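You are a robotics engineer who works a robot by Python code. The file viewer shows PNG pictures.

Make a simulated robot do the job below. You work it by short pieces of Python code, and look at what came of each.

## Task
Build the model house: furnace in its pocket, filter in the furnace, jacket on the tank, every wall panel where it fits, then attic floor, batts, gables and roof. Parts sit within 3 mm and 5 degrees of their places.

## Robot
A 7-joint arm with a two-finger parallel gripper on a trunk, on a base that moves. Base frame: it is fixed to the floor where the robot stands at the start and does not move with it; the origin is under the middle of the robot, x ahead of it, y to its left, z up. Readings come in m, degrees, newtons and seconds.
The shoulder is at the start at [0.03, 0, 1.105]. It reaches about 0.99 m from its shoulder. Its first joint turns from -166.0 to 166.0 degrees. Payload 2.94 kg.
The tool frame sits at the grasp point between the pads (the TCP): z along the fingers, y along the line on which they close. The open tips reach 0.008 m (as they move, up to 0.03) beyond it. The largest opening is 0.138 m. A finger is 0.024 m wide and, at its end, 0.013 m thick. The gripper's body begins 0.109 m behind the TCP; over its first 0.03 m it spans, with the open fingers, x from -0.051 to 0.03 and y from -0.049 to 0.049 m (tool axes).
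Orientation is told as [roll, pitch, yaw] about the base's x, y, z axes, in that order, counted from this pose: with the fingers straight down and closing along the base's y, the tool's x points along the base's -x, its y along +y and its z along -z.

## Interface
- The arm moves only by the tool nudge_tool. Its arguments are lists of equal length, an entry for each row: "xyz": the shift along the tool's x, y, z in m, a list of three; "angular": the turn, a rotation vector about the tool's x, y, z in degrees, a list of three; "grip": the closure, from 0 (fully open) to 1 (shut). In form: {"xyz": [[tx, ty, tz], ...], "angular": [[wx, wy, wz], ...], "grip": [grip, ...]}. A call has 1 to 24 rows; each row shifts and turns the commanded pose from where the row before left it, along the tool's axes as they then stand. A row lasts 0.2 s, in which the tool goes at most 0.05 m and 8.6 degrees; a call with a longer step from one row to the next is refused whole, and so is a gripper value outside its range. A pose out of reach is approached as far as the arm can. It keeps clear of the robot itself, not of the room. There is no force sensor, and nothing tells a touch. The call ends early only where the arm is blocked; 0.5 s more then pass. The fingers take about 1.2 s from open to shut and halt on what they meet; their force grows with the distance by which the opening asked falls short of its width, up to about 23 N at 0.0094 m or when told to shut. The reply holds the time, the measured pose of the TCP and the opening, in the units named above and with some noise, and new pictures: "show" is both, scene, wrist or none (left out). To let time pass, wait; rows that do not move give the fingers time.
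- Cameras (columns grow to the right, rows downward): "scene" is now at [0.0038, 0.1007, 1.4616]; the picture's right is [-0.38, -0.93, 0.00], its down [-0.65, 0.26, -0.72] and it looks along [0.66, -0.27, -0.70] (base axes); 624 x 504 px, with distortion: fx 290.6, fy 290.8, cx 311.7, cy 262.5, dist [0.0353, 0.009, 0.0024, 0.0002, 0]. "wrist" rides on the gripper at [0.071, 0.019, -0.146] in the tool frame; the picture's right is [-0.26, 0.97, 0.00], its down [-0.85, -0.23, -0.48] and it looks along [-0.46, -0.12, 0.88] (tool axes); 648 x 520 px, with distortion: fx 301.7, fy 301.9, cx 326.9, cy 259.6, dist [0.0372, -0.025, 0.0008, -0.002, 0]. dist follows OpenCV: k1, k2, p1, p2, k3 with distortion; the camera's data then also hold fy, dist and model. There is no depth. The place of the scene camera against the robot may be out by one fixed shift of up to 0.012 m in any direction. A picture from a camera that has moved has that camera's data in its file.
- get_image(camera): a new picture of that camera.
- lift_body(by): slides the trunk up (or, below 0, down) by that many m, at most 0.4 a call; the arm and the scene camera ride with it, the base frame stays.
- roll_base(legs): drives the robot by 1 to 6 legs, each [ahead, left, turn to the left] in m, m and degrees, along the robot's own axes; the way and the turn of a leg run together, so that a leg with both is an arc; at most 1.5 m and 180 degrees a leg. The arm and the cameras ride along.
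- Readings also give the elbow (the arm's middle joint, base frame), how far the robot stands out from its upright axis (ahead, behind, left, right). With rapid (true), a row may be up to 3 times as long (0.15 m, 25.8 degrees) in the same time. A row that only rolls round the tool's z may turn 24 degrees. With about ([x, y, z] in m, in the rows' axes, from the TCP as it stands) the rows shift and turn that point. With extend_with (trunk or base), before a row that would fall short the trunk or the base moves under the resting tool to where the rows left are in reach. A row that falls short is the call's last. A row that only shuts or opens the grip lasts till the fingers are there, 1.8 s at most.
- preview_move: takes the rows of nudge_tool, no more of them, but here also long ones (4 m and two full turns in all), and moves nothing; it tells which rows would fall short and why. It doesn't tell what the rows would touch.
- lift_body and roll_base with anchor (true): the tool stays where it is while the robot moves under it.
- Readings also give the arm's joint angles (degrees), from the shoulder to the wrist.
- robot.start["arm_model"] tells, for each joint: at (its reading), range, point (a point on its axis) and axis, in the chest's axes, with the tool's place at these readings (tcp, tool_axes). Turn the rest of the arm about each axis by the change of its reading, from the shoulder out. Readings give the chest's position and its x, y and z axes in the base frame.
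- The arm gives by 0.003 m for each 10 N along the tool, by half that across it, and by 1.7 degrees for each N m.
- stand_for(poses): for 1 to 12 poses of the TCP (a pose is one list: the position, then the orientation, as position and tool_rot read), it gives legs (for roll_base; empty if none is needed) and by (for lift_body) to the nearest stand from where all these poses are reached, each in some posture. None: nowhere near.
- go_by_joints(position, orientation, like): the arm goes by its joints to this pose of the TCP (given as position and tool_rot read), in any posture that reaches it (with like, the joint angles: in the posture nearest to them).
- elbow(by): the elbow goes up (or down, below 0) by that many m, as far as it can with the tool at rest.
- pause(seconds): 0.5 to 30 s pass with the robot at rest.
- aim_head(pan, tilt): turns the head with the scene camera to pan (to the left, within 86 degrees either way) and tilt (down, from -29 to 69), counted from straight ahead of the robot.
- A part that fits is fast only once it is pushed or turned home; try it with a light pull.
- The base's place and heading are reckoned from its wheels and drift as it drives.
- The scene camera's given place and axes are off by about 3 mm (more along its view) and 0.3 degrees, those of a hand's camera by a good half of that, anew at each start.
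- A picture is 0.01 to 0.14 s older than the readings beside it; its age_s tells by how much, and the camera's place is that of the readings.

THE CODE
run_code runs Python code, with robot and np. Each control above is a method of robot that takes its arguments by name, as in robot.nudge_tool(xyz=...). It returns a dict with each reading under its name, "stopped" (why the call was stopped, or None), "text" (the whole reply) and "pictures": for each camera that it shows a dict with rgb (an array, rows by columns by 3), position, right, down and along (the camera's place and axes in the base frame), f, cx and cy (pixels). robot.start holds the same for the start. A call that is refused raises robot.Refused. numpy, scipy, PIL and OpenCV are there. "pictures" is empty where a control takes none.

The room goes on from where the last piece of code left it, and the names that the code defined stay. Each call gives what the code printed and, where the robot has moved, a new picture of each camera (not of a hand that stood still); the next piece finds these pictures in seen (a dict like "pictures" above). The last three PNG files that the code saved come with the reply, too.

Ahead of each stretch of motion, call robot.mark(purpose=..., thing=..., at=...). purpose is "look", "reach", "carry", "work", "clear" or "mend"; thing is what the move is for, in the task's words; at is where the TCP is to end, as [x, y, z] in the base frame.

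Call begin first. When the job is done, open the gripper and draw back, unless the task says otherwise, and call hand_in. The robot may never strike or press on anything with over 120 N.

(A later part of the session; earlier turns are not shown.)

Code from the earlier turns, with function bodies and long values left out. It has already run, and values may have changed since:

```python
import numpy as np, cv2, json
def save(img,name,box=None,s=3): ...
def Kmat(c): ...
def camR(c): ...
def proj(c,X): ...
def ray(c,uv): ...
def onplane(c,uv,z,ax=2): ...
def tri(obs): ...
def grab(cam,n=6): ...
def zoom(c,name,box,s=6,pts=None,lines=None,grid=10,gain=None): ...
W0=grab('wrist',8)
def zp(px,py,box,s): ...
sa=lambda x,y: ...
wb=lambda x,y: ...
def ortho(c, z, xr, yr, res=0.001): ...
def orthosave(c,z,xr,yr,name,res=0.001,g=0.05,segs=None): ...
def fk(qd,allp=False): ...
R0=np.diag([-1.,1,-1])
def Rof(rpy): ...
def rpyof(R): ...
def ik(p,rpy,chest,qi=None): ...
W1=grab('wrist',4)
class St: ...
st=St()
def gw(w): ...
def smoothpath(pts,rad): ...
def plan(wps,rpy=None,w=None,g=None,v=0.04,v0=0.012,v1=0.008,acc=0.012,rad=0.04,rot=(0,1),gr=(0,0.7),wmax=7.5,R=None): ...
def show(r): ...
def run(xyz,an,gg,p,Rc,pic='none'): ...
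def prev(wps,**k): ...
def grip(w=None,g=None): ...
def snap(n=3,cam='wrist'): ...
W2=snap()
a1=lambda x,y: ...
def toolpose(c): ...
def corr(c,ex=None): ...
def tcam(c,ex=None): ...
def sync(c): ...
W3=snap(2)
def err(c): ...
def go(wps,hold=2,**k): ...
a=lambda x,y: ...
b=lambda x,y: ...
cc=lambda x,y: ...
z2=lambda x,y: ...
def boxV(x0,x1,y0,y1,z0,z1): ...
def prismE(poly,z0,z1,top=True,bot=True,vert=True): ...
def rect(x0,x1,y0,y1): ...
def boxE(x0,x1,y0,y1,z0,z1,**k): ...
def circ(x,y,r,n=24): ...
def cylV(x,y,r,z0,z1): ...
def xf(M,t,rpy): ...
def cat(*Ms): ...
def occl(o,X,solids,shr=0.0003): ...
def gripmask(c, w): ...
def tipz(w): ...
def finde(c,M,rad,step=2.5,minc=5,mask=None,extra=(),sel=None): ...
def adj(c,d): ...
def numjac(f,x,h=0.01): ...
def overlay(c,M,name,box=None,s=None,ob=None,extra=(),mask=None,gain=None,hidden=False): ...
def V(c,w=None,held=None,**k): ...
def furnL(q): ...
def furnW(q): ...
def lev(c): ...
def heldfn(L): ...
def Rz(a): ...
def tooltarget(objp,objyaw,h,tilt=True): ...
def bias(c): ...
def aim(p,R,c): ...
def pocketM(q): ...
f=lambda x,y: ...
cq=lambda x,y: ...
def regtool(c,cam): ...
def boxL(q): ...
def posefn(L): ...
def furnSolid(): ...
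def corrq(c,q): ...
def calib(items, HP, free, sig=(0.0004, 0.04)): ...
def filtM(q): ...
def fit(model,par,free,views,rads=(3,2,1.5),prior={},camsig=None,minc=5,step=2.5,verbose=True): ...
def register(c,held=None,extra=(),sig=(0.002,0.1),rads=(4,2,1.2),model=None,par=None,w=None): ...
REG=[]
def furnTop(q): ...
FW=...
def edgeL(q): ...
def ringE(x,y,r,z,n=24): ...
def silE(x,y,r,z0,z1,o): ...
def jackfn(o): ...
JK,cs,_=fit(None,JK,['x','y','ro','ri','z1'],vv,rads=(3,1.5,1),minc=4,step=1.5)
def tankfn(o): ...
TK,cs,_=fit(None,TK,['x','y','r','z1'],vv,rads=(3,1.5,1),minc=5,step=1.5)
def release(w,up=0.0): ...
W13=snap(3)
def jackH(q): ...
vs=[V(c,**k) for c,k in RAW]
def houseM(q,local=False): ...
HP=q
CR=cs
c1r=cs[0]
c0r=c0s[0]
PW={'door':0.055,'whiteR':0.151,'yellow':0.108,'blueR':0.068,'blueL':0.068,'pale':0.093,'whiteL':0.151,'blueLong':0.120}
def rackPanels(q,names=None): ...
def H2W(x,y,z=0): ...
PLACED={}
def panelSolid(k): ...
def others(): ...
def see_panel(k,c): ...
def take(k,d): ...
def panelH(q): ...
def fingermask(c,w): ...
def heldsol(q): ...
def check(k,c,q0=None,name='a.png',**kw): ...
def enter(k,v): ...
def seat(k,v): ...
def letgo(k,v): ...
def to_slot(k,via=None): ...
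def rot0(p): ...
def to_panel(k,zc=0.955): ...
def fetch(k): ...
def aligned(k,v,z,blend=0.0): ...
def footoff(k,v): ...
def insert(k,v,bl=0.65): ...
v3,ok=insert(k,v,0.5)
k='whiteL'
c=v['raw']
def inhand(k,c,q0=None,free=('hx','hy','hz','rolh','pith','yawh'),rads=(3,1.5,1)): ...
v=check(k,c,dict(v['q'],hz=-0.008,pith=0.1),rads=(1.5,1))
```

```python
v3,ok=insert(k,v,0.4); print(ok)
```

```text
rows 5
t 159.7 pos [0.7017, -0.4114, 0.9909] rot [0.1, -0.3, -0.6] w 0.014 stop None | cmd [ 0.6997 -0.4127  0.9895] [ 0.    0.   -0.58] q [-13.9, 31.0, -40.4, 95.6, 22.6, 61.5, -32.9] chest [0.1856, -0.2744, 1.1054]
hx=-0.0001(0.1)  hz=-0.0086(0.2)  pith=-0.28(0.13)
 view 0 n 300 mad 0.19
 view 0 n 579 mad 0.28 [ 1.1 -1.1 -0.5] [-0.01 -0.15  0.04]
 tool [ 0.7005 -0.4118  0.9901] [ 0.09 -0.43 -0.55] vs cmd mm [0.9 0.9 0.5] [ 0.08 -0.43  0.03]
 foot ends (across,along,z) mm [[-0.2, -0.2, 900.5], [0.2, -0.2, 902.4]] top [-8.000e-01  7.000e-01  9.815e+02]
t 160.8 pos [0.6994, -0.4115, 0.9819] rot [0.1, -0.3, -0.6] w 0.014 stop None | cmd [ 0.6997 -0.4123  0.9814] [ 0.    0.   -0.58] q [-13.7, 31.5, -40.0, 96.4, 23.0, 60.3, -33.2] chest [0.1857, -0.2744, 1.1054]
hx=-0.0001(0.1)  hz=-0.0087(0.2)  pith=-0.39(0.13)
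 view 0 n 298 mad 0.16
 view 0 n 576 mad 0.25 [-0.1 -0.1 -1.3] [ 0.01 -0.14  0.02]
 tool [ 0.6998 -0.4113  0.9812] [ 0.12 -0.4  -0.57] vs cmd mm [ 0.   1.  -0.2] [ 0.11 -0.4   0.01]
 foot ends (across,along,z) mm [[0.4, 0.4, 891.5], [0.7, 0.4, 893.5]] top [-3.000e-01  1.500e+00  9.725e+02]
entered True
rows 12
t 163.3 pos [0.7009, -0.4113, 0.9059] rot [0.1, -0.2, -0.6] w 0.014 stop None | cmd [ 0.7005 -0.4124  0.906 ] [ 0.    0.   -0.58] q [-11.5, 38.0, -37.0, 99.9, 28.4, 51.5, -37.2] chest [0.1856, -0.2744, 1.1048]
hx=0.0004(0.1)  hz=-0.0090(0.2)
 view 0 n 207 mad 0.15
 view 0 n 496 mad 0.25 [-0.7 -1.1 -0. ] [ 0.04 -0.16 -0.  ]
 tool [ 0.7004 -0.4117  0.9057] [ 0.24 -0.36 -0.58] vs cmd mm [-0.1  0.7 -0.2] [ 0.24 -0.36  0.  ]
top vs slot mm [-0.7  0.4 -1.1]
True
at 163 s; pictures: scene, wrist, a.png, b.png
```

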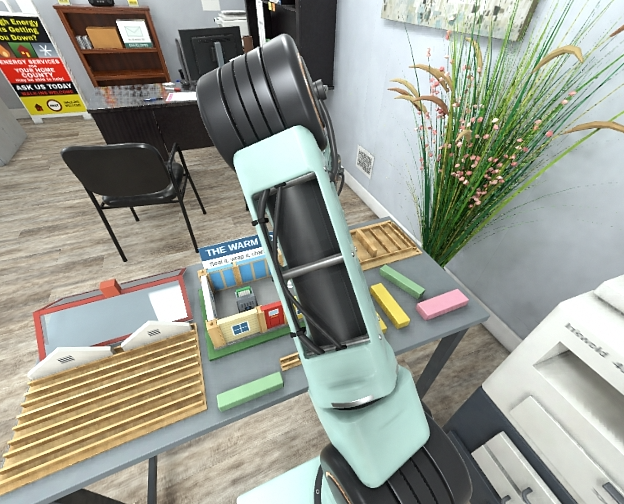

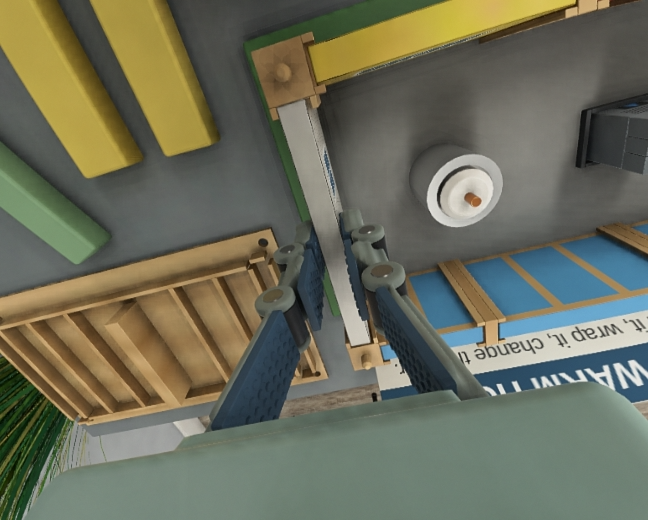

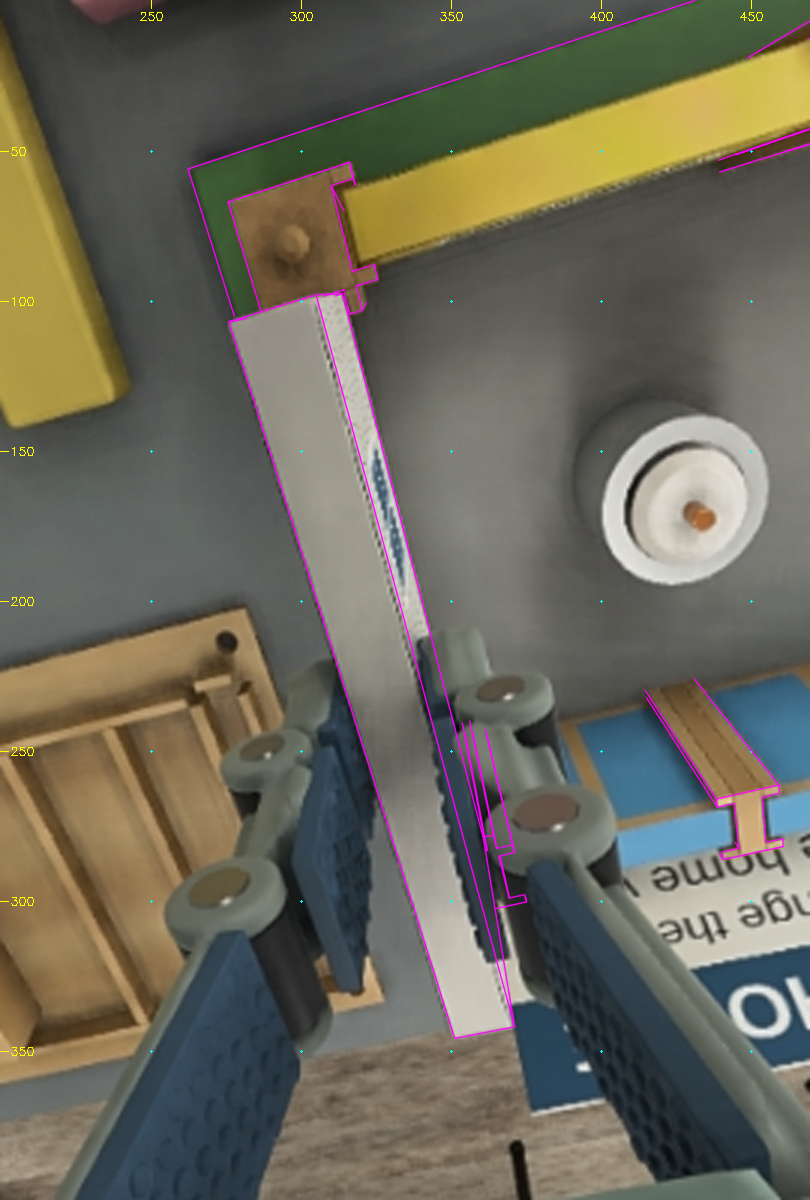

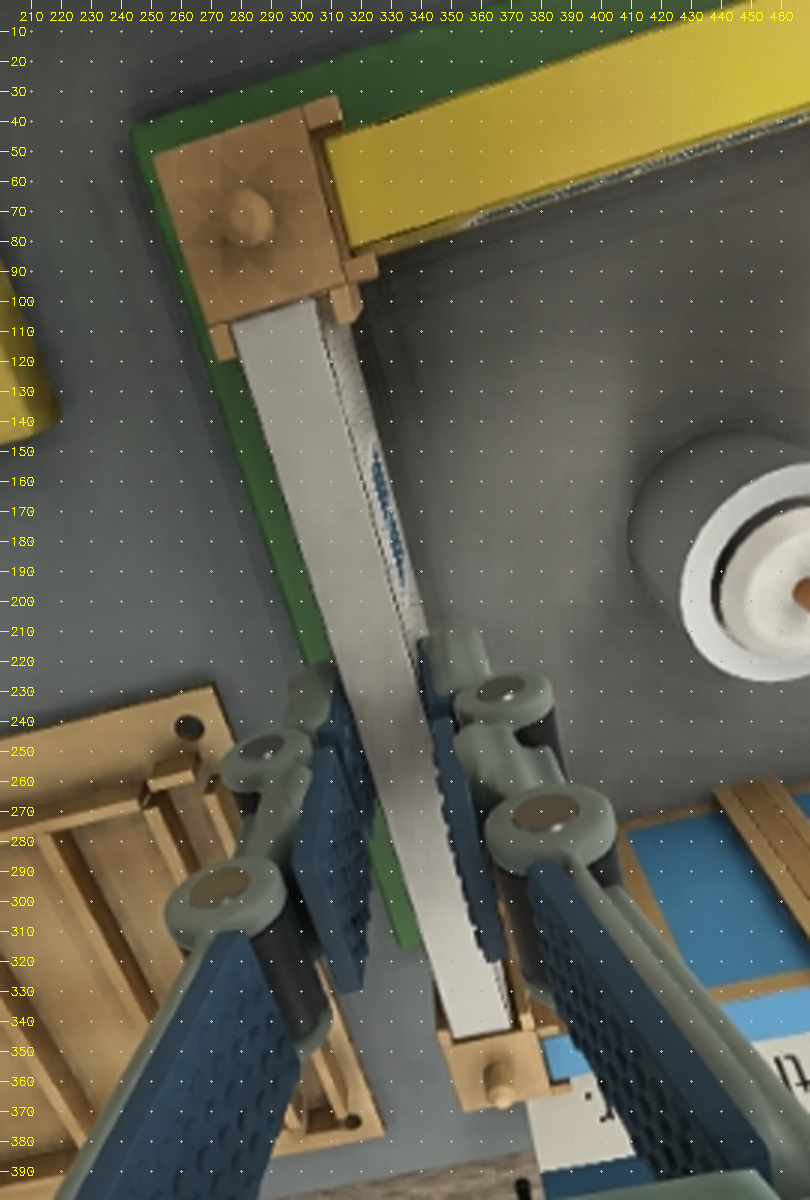

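```python
for i,vv_ in enumerate(REG): print(i,vv_['p'].round(3),rpyof(vv_['Rl']@R0)[2].round(0),end=' | ')
vA=REG[-4]; vB=REG[-1]
orthosave(vA['c'],0.8195,(0.68,0.92),(-0.82,-0.44),'a.png',0.00027,0.02)
orthosave(c1r,0.8195,(0.68,0.92),(-0.82,-0.44),'b.png',0.00027,0.02)
orthosave(corr(W13),0.8195,(0.68,0.92),(-0.82,-0.44),'c.png',0.00027,0.02)
```

```text
0 [ 0.702 -0.2    0.934] 89.0 | 1 [ 0.702 -0.2    0.917] 89.0 | 2 [ 0.703 -0.199  0.906] 89.0 | 3 [ 0.702 -0.327  0.94 ] 89.0 | 4 [ 0.701 -0.326  0.87 ] 89.0 | 5 [ 0.615 -0.254  0.998] 90.0 | 6 [ 0.615 -0.251  0.981] 89.0 | 7 [ 0.616 -0.252  0.905] 89.0 | 8 [ 0.705 -0.111  0.997] -0.0 | 9 [ 0.704 -0.111  0.983] -0.0 | 10 [ 0.704 -0.112  0.906] -0.0 | 11 [ 0.614 -0.344  0.995] 89.0 | 12 [ 0.613 -0.346  0.983] 89.0 | 13 [ 0.614 -0.344  0.906] 89.0 | 14 [ 0.788 -0.365  0.997] 89.0 | 15 [ 0.789 -0.366  0.989] 89.0 | 16 [ 0.789 -0.367  0.982] 89.0 | 17 [ 0.789 -0.367  0.905] 89.0 | 18 [ 0.793 -0.158  0.998] 89.0 | 19 [ 0.791 -0.157  0.989] 89.0 | 20 [ 0.791 -0.159  0.98 ] 89.0 | 21 [ 0.791 -0.159  0.905] 89.0 | 22 [ 0.617 -0.168  0.997] 89.0 | 23 [ 0.616 -0.167  0.981] 89.0 | 24 [ 0.616 -0.167  0.906] 89.0 | 25 [ 0.791 -0.262  0.997] 89.0 | 26 [ 0.789 -0.262  0.981] 89.0 | 27 [ 0.791 -0.262  0.905] 89.0 | 28 [ 0.703 -0.41   0.996] -1.0 | 29 [ 0.703 -0.41   0.996] -1.0 | 30 [ 0.701 -0.412  0.99 ] -1.0 | 31 [ 0.7   -0.411  0.981] -1.0 | 32 [ 0.7   -0.412  0.906] -1.0 |
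at 163 s; pictures: a.png, b.png, c.png
```

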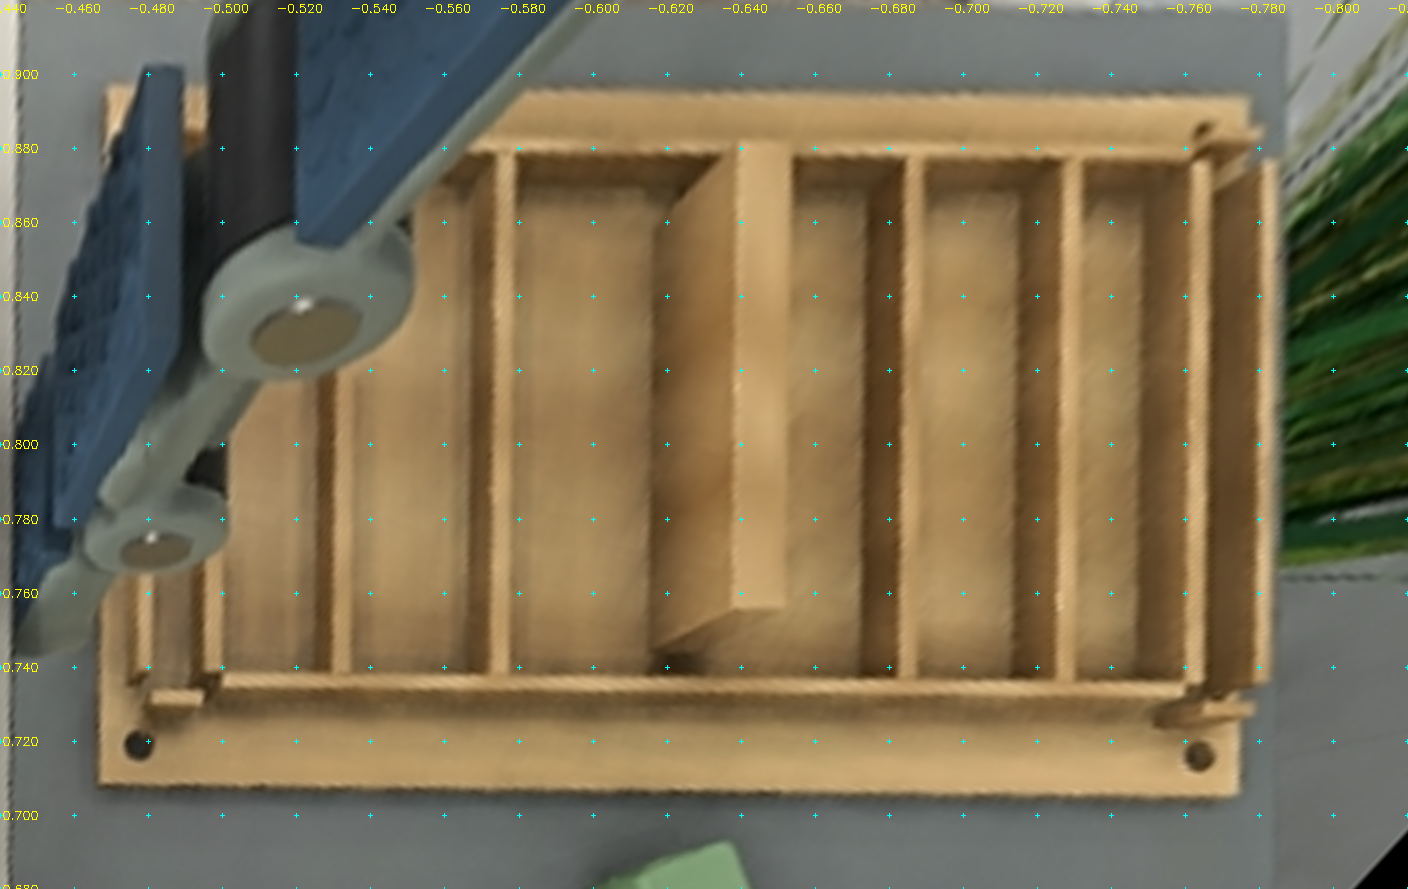

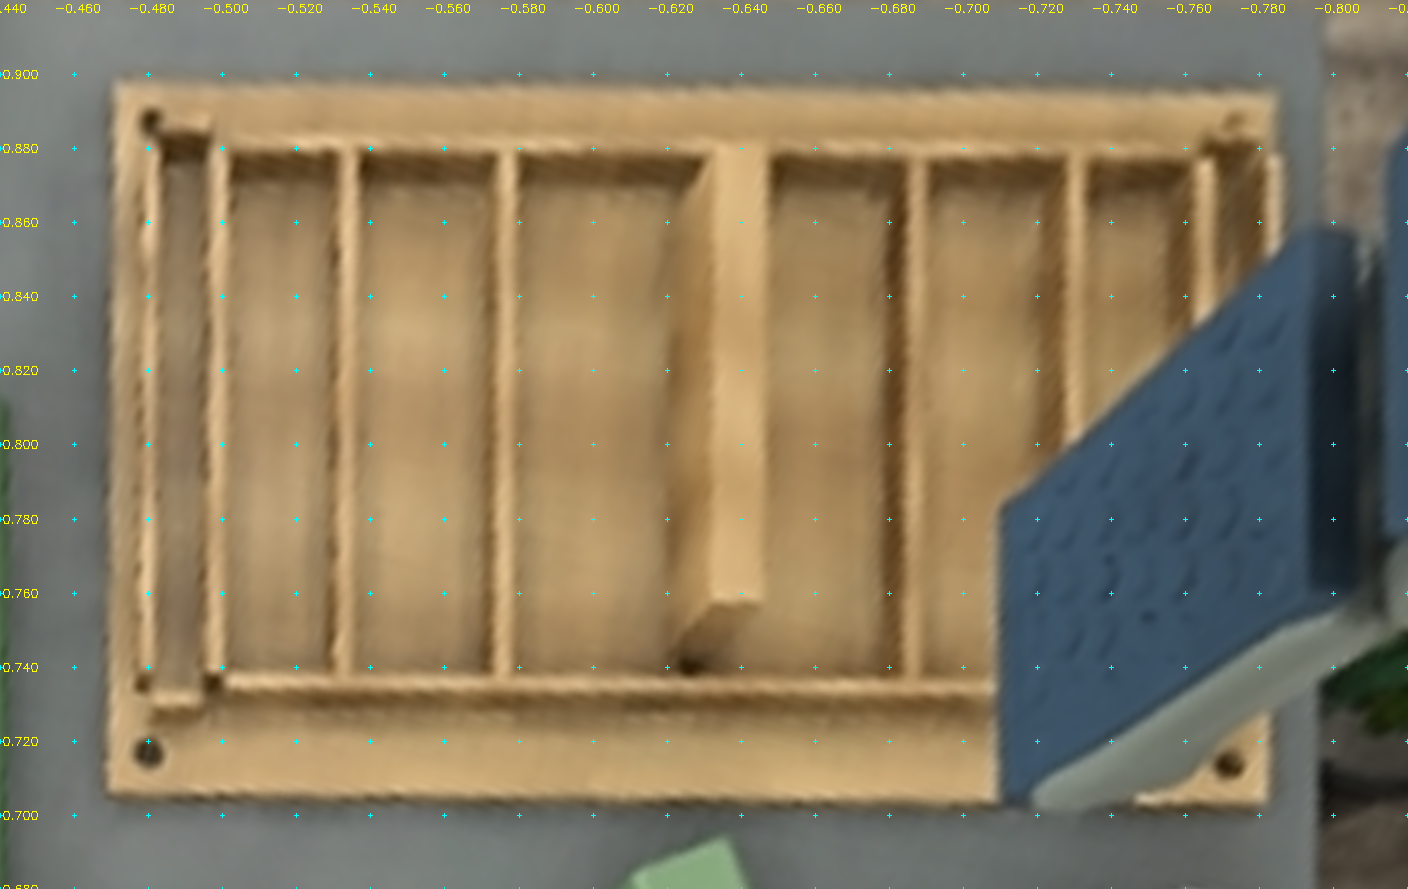

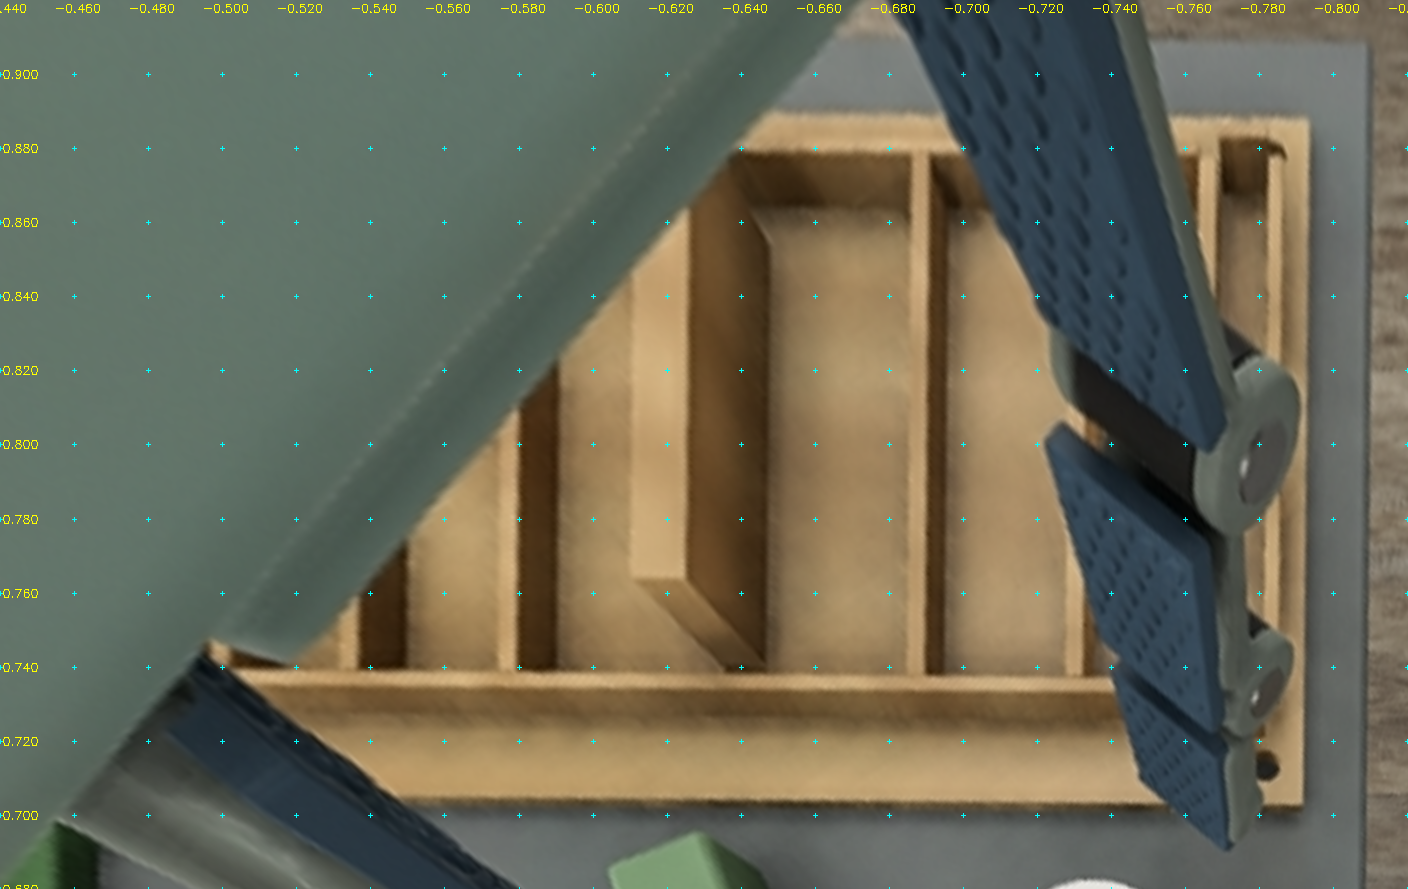

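```python
def atticL(q,holes=True):
    t=q['tp']; zj=q['hj']; E=[];S=[]
    def add(b_,keep=None,**k):
        e=boxE(*b_,**k); E.append(e if keep is None else e[keep]); S.append(boxV(*b_))
    add((-q['px'],q['px'],-q['py'],q['py'],0,t))
    xi=q['xi']; tr=q['tr']
    add((-q['hl'],q['hl'],-q['hw'],q['hw'],t,q['hh']),bot=False)
    for s in(-1,1):
        add((s*xi,s*(xi+tr),-q['j3a'],q['j3a'],t,zj),keep=[1,3])
        for a_,b_ in(('j1a','j1b'),('j2a','j2b'),('j3a','j3b'),('j4a','j4b')):
            add((-xi,xi,s*q[a_],s*q[b_],t,zj),keep=[0,2])
        for s2 in(-1,1):
            add((s2*q['xs'],s2*(q['xs']+tr),s*q['j3b'],s*q['j4a'],t,zj),keep=[1,3])
            E.append(ringE(s2*0.0875,s*0.15,q['rh'],t+0.0001,10))
    return np.concatenate(E),S
atticW=posefn(atticL)
AT=dict(x=0.8078,y=-0.6315,z=0.7995,yaw=-0.58,tp=0.005,hj=0.0205,px=0.0985,py=0.161,xi=0.071,tr=0.004,hl=0.06,hw=0.007,hh=0.038,j1a=0.0535,j1b=0.0585,j2a=0.0955,j2b=0.1005,j3a=0.131,j3b=0.135,j4a=0.149,j4b=0.153,xs=0.075,rh=0.004)
hs_all=houseM(HP)[1]+others()+panelSolid('whiteL')
def rv(v,**k): return dict(c=v['c'],mask=v['mask'],extra=hs_all,**k)
vv=[rv(REG[i]) for i in(11,14,17,28,32)]+[dict(c=c1r,mask=gripmask(W1,0.138)),dict(V(W13),sig=(0.001,0.06)),dict(V(W2),sig=(0.001,0.06)),dict(V(W3),sig=(0.001,0.06)),dict(c=CR[1],mask=vs[1]['mask'],extra=hs_all)]
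AT,cs,_=fit(atticW,AT,['x','y','yaw','tp','hj','hh','px','py'],vv,rads=(4,2.5),step=4)
AT,cs,_=fit(atticW,AT,[k_ for k_ in AT if k_!='z'],vv,rads=(2.5,1.5,1),step=3)
overlay(cs[3],atticW(AT),'a.png'); overlay(cs[6],atticW(AT),'b.png'); overlay(cs[2],atticW(AT),'c.png')
```

```text
x=0.8088(0.0)  y=-0.6314(0.0)  yaw=-0.62(0.02)  tp=0.0052(0.1)  hj=0.0182(0.1)  hh=0.0374(0.1)  px=0.0984(0.0)  py=0.1600(0.1)
 view 0 n 659 mad 0.24
 view 1 n 427 mad 0.30
 view 2 n 343 mad 0.60
 view 3 n 616 mad 0.26
 view 4 n 672 mad 0.27
 view 5 n 426 mad 0.18
 view 6 n 245 mad 0.15 [-1.5 -0.1 -0.1] [ 0.04  0.03 -0.02]
 view 7 n 352 mad 0.16 [ 0.2  0.9 -1.3] [0.05 0.01 0.01]
 view 8 n 199 mad 0.22 [ 0.3  1.1 -0.3] [ 0.04  0.01 -0.01]
 view 9 n 333 mad 0.21
x=0.8091(0.0)  y=-0.6324(0.1)  yaw=-0.60(0.01)  tp=0.0046(0.1)  hj=0.0174(0.1)  px=0.0986(0.0)  py=0.1609(0.1)  xi=0.0711(0.0)  tr=0.0038(0.1)  hl=0.0600(0.1)  hw=0.0068(0.1)  hh=0.0365(0.1)  j1a=0.0531(0.1)  j1b=0.0579(0.1)  j2a=0.0962(0.1)  j2b=0.1009(0.1)  j3a=0.1313(0.1)  j3b=0.1360(0.1)  j4a=0.1503(0.1)  j4b=0.1539(0.1)  xs=0.0761(0.1)  rh=0.0046(0.1)
 view 0 n 779 mad 0.08
 view 1 n 566 mad 0.08
 view 2 n 450 mad 0.19
 view 3 n 808 mad 0.12
 view 4 n 841 mad 0.14
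 view 5 n 559 mad 0.12
 view 6 n 317 mad 0.07 [-0.8 -0.4 -1.5] [ 0.01  0.03 -0.03]
 view 7 n 458 mad 0.08 [ 0.  -0.4 -1.6] [ 0.   -0.   -0.01]
 view 8 n 262 mad 0.09 [ 0.1 -0.3 -0.6] [ 0.01  0.01 -0.02]
 view 9 n 437 mad 0.14
at 163 s; pictures: a.png, b.png, c.png
```

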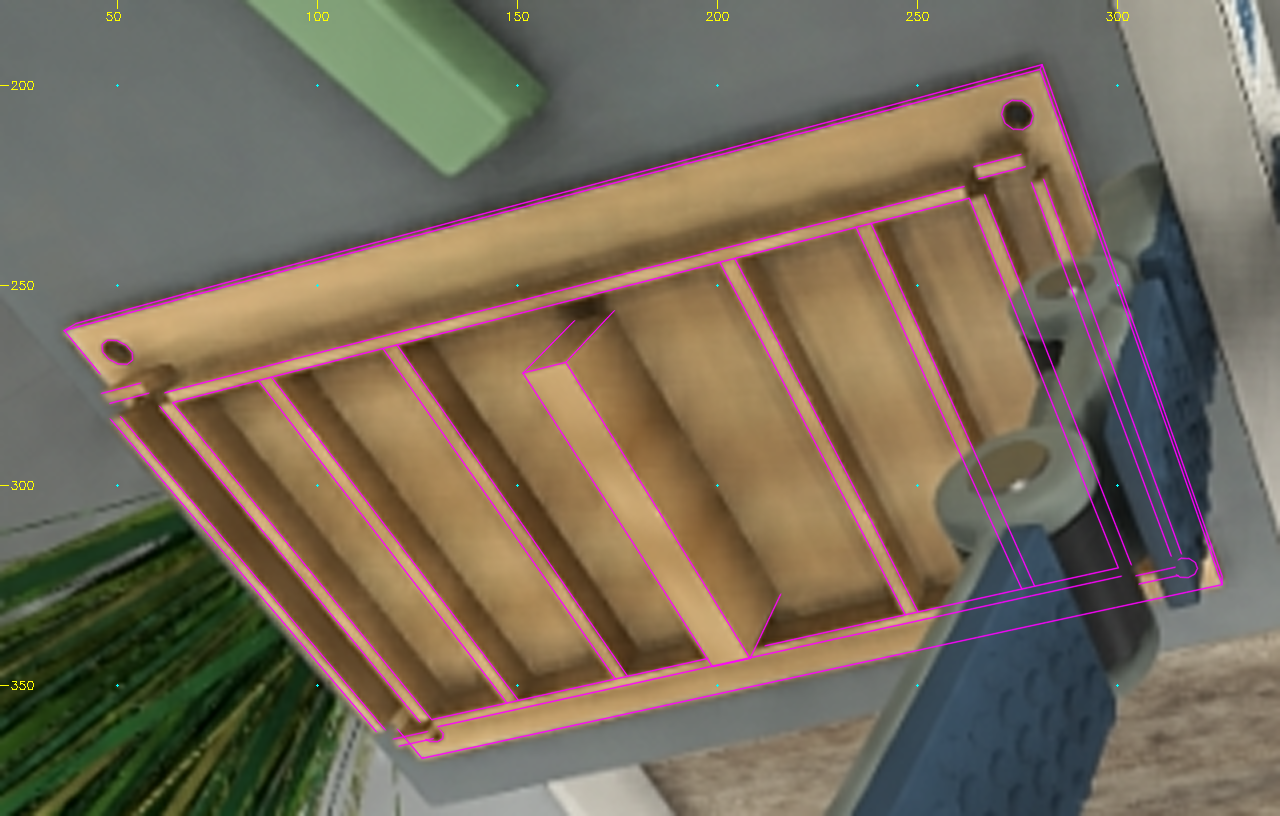

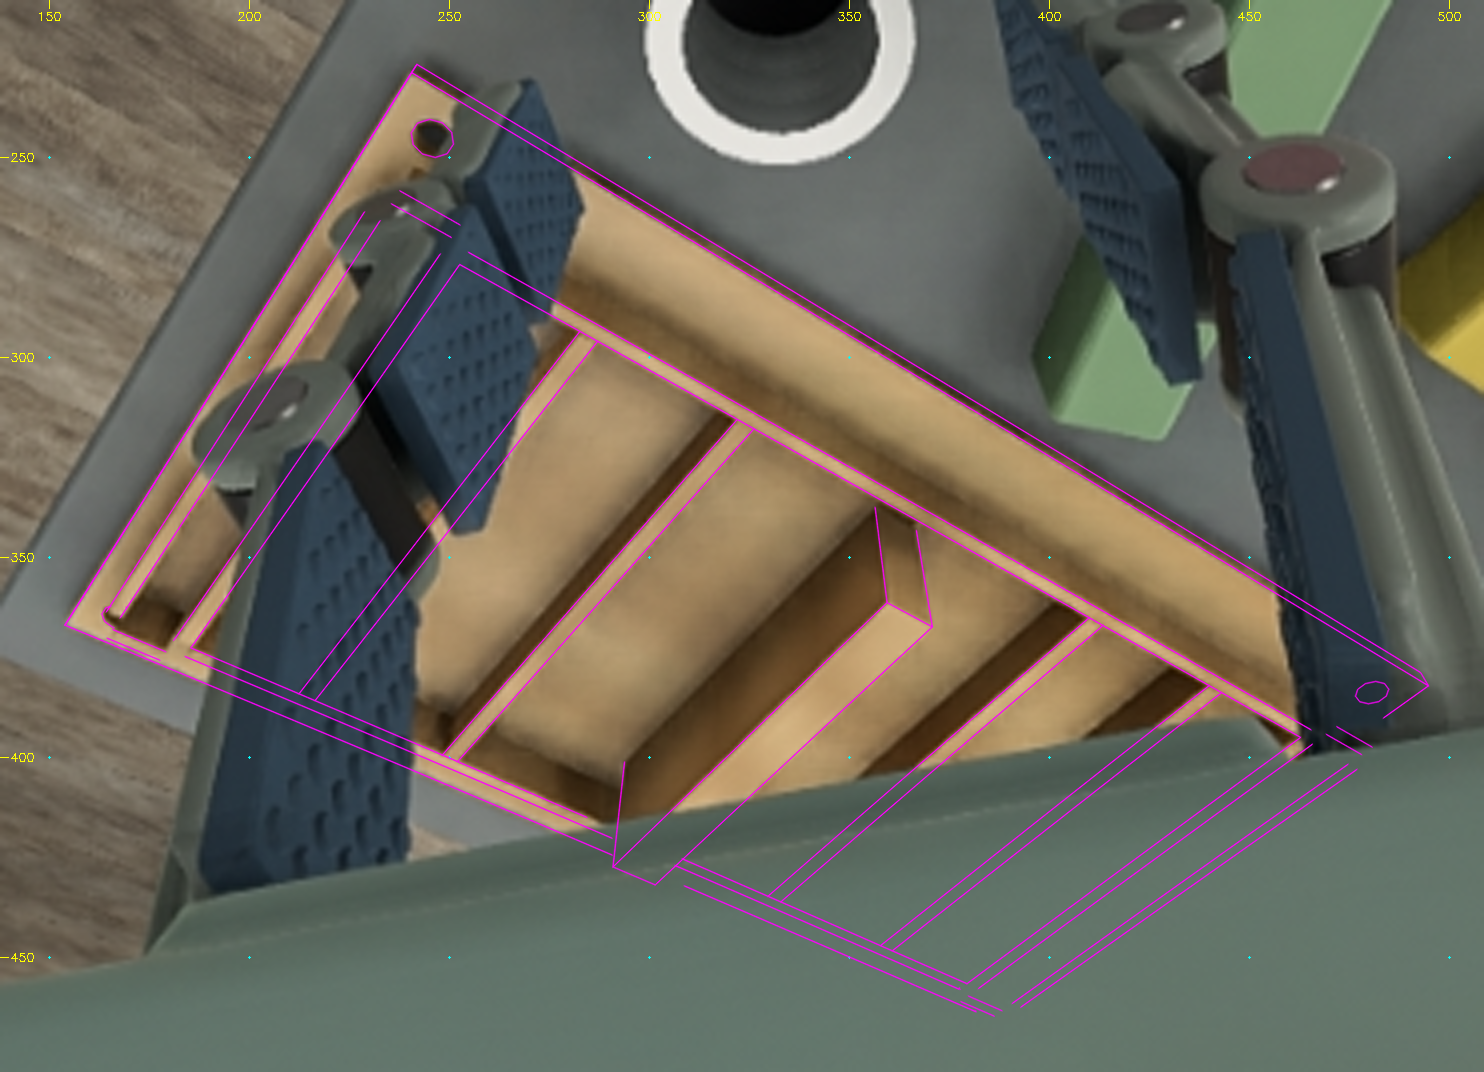

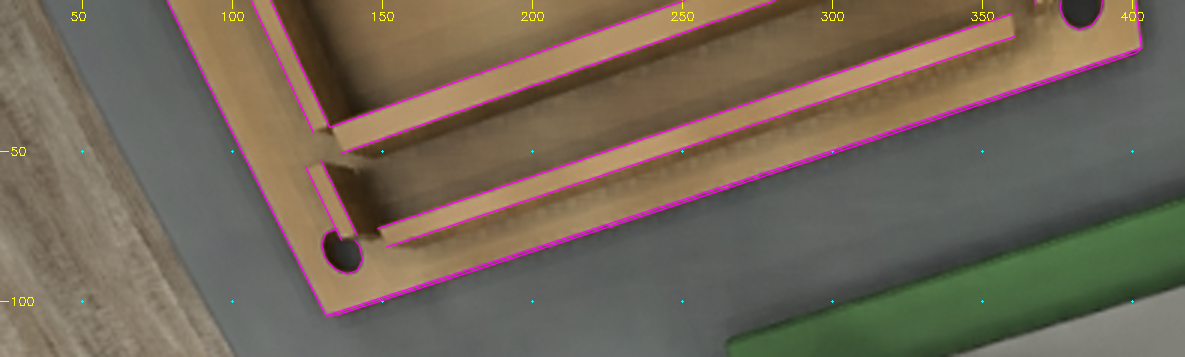

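```python
wp=[[st.p[0],st.p[1],0.955],[0.735,-0.48,0.95],[AT['x']-0.002,AT['y']+0.004,0.895],[AT['x'],AT['y'],0.878]]
prev(wp+[[AT['x'],AT['y'],0.842]],rpy=[0,0,AT['yaw']],w=0.032,rad=[0.025,0.05,0.015,0.005])
prev(wp+[[AT['x'],AT['y'],0.842],[AT['x'],AT['y'],0.885],[0.76,-0.62,0.975],[0.703,-0.26,0.975]],rpy=[0,0,AT['yaw']],w=0.032,rad=0.005,v=0.05,v0=0.03,v1=0.03)
for p in ([AT['x'],AT['y'],0.842],[AT['x'],AT['y'],0.89]): print(ik(np.array(p),[0,0,-0.6],np.array([0.185,-0.274,1.105]))[0].round())
```

```text
rows 12
every row is in reach
rows 19
every row is in reach
[ 31.  71.  -0.  38.   0.  72. -31.]
[ 31.  67.  -0.  36.   0.  76. -31.]
at 163 s; pictures: scene, wrist
```

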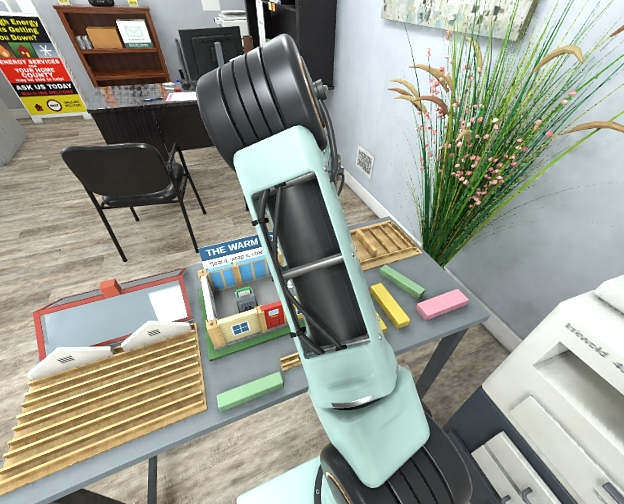

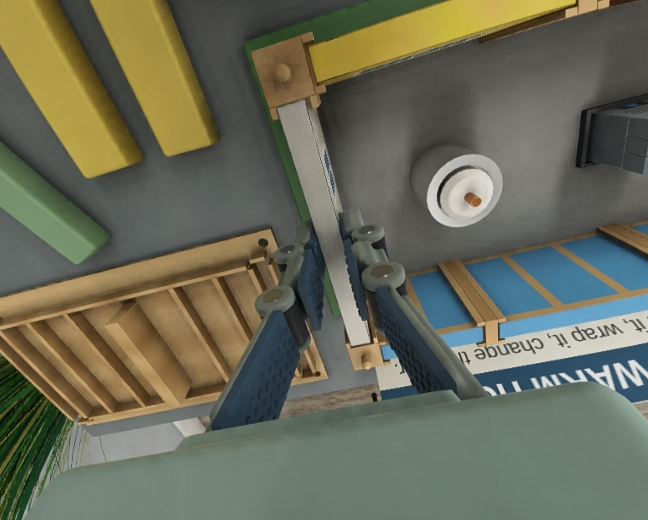

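```python
letgo(k,v3)
robot.mark(purpose="reach",thing="attic floor",at=[AT['x'],AT['y'],0.84])
go(wp,rpy=[0,0,AT['yaw']],w=0.034,rad=[0.025,0.05,0.015],gr=(0.2,0.8),v1=0.005)
WA=snap(3); err(WA)
vA=V(WA,extra=hs_all)
q,cs,_=fit(atticW,AT,['x','y','z','yaw'],[vA],rads=(4,2,1))
overlay(vA['c'],atticW(q),'a.png')
pT,RT=toolpose(WA); dA=np.array([q['x'],q['y'],q['z']+q['hh']+0.03-0.026])-pT; print('delta',dA*1000,'yaw',q['yaw']-rpyof(RT)[2])
```

```text
t 163.9 pos [0.7009, -0.4113, 0.9059] rot [0.1, -0.2, -0.6] w 0.0273 stop None | cmd [ 0.7005 -0.4124  0.906 ] [ 0.    0.   -0.58] q [-11.5, 38.0, -37.0, 99.9, 28.4, 51.5, -37.2] chest [0.1855, -0.2744, 1.1048]
rows 13
t 166.6 pos [0.809, -0.6317, 0.8779] rot [0.2, -0.3, -0.5] w 0.0338 stop None | cmd [ 0.8091 -0.6324  0.878 ] [ 0.   0.  -0.6] q [21.5, 70.6, -32.2, 37.1, 31.3, 77.4, -40.3] chest [0.1856, -0.2743, 1.1048]
tool [ 0.8099 -0.6313  0.8782] [ 0.17 -0.33 -0.49] err mm [0.7 1.2 0.2] deg [ 0.17 -0.33  0.12]
x=0.8094(0.0)  y=-0.6316(0.0)  z=0.8001(0.0)  yaw=-0.53(0.01)
 view 0 n 2019 mad 0.11
delta [ -0.52149559  -0.37414609 -37.60983841] yaw -0.04499676501087185
at 167 s; pictures: scene, wrist, a.png
```

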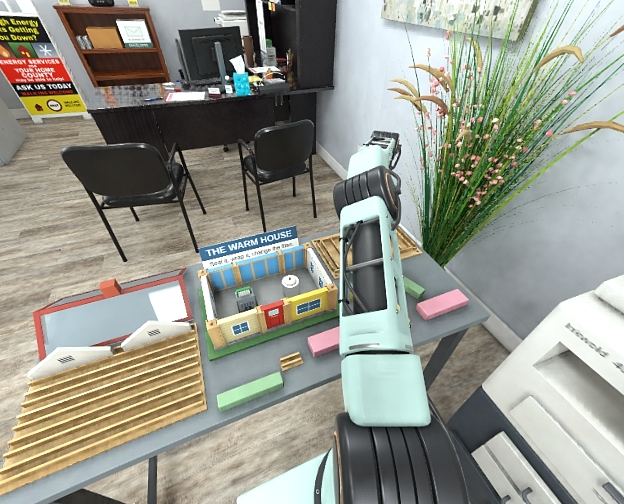

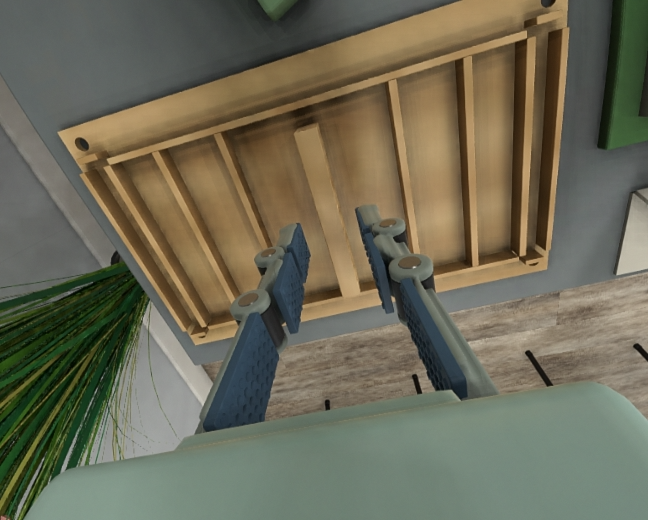

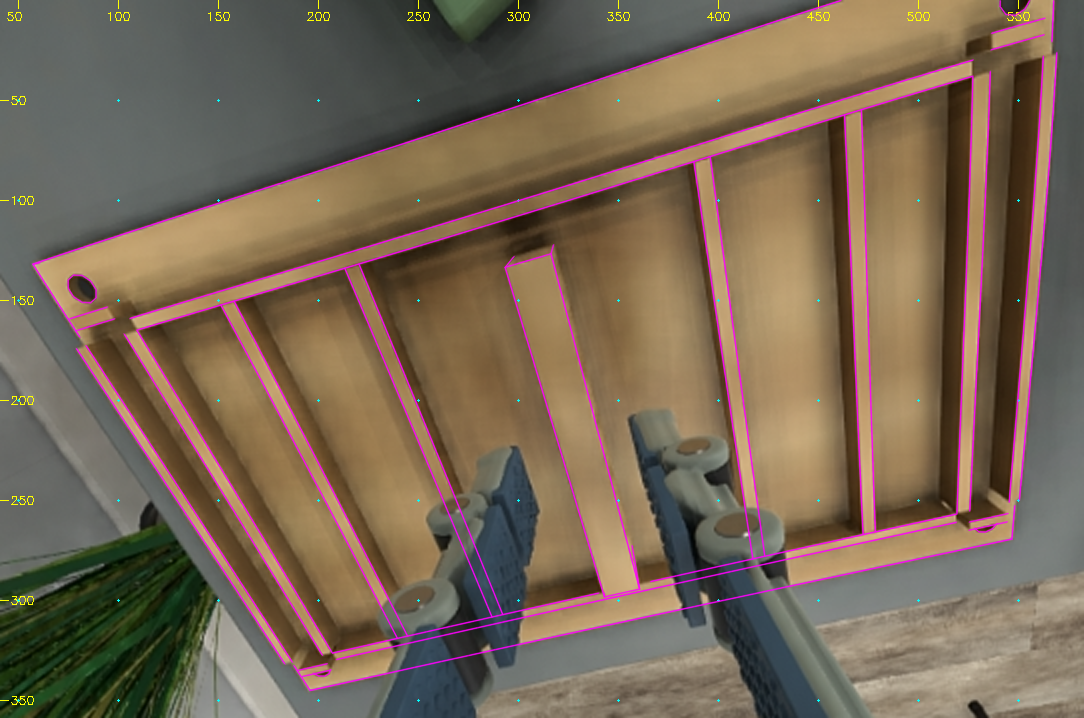

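```python
sol_walls=houseM(HP)[1][:-1]+sum([panelSolid(k_) for k_ in PLACED],[])
vv=[dict(c=REG[i]['c'],mask=REG[i]['mask'],extra=sol_walls) for i in(18,21,22,24,25,27,28)]
print('furnace'); _=fit(furnTop,FW,['x','y','z','yaw'],vv,rads=(2,1.2),minc=2.5,verbose=True)
ft=lambda q:(posefn(boxL)(q)[0][:4],posefn(boxL)(q)[1])
print('filter'); _=fit(ft,dict(a=0.004,b=0.018,H=0.0353,x=FW['x'],y=FW['y'],z=0.8525,yaw=-0.6),['x','y','z','yaw'],vv,rads=(3,1.2),minc=3,step=1.5)
jf=lambda q:(np.concatenate([ringE(q['x'],q['y'],JK['ro'],q['z'])]),[])
print('jacket'); _=fit(jf,dict(x=TK['x'],y=TK['y'],z=0.866),['x','y','z'],[dict(c=REG[i]['c'],mask=REG[i]['mask'],extra=sol_walls) for i in(14,17,25,27,28,32)],rads=(3,1.2),minc=3,step=1.5)
BW={'pinkN':0.044,'pinkF':0.044,'yelA':0.036,'yelB':0.036,'greenF':0.028,'greenN':0.028}
BP=dict(L=0.14,H=0.024,z=0.7993,dw=0.0)
for k_,(x,y,a_) in {'pinkN':(0.524,-0.383,89.4),'pinkF':(0.511,-0.70,89.4),'yelA':(0.566,-0.497,-0.6),'yelB':(0.565,-0.562,-0.6),'greenF':(0.624,-0.644,21),'greenN':(0.477,-0.158,89.4)}.items():
    BP['x_'+k_]=x;BP['y_'+k_]=y;BP['yaw_'+k_]=a_
def battL(L,w,H,r=0.0007):
    return np.concatenate([boxE(-L/2+r,L/2-r,-w/2+r,w/2-r,0,H-r,bot=False,vert=False),boxE(-L/2+r,L/2-r,-w/2+r,w/2-r,0.003,H-0.003,bot=False,top=False)]),[boxV(-L/2+r,L/2-r,-w/2+r,w/2-r,0,H-r)]
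ONT=list(BW)
def battsM(q,names=None): return cat(*[xf(battL(q['L'],BW[k_]+q['dw'],q['H']),[q['x_'+k_],q['y_'+k_],q['z']],[0,0,q['yaw_'+k_]]) for k_ in (names or ONT)])
vv=[rv(REG[i]) for i in(0,3,5,7,11,13,22,24,28,32)]+[dict(c=c1r,mask=gripmask(W1,0.138)),dict(c=c0r,mask=gripmask(W0,0.138)),dict(V(W13),sig=(0.001,0.06)),dict(V(W2),sig=(0.001,0.06))]
pk=[p_+k_ for k_ in BW for p_ in('x_','y_','yaw_')]
BP,cs,_=fit(battsM,BP,pk,vv,rads=(6,4,2.5),step=4,verbose=False)
BP,cs,_=fit(battsM,BP,pk+['L','H','dw'],vv,rads=(2.5,1.5,1.2),step=4)
overlay(cs[10],battsM(BP),'a.png'); overlay(cs[4],battsM(BP),'b.png');overlay(cs[13],battsM(BP),'c.png')
```

```text
furnace
x=0.7030(0.0)  y=-0.2000(0.1)  z=0.8172(0.1)  yaw=-0.61(0.15)
 view 0 n 105 mad 0.36
 view 1 n 164 mad 0.48
 view 2 n 108 mad 0.36
 view 3 n 139 mad 0.32
 view 4 n 91 mad 0.24
 view 5 n 130 mad 0.35
 view 6 n 132 mad 0.27
filter
x=0.7030(0.0)  y=-0.1997(0.1)  z=0.8523(0.1)  yaw=-0.61(0.19)
 view 0 n 76 mad 0.29
 view 1 n 117 mad 0.47
 view 2 n 64 mad 0.24
 view 3 n 95 mad 0.23
 view 4 n 51 mad 0.27
 view 5 n 70 mad 0.33
 view 6 n 75 mad 0.37
jacket
x=0.7012(0.0)  y=-0.3266(0.0)  z=0.8654(0.1)
 view 0 n 58 mad 0.08
 view 1 n 92 mad 0.10
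 view 2 n 89 mad 0.15
 view 3 n 161 mad 0.25
 view 4 n 68 mad 0.08
 view 5 n 112 mad 0.15
x_pinkN=0.5227(0.1)  y_pinkN=-0.3840(0.1)  yaw_pinkN=89.93(0.05)  x_pinkF=0.5089(0.1)  y_pinkF=-0.6992(0.2)  yaw_pinkF=90.47(0.07)  x_yelA=0.5643(0.1)  y_yelA=-0.4960(0.1)  yaw_yelA=-1.70(0.10)  x_yelB=0.5622(0.1)  y_yelB=-0.5625(0.1)  yaw_yelB=0.64(0.08)  x_greenF=0.6228(0.1)  y_greenF=-0.6451(0.1)  yaw_greenF=20.91(0.08)  x_greenN=0.4765(0.1)  y_greenN=-0.1557(0.1)  yaw_greenN=89.38(0.06)  L=0.1407(0.1)  H=0.0254(0.1)  dw=0.0012(0.0)
 view 0 n 95 mad 0.33
 view 1 n 140 mad 0.71
 view 2 n 124 mad 0.16
 view 3 n 141 mad 0.26
 view 4 n 169 mad 0.18
 view 5 n 160 mad 0.20
 view 6 n 85 mad 0.33
 view 7 n 119 mad 0.54
 view 8 n 294 mad 0.13
 view 9 n 258 mad 0.21
 view 10 n 324 mad 0.25
 view 11 n 161 mad 0.13
 view 12 n 276 mad 0.31 [-0.4  0.3 -0.2] [-0.01  0.02  0.01]
 view 13 n 323 mad 0.19 [ 0.2  0.8 -1.1] [-0.01  0.01 -0.03]
at 167 s; pictures: a.png, b.png, c.png
```

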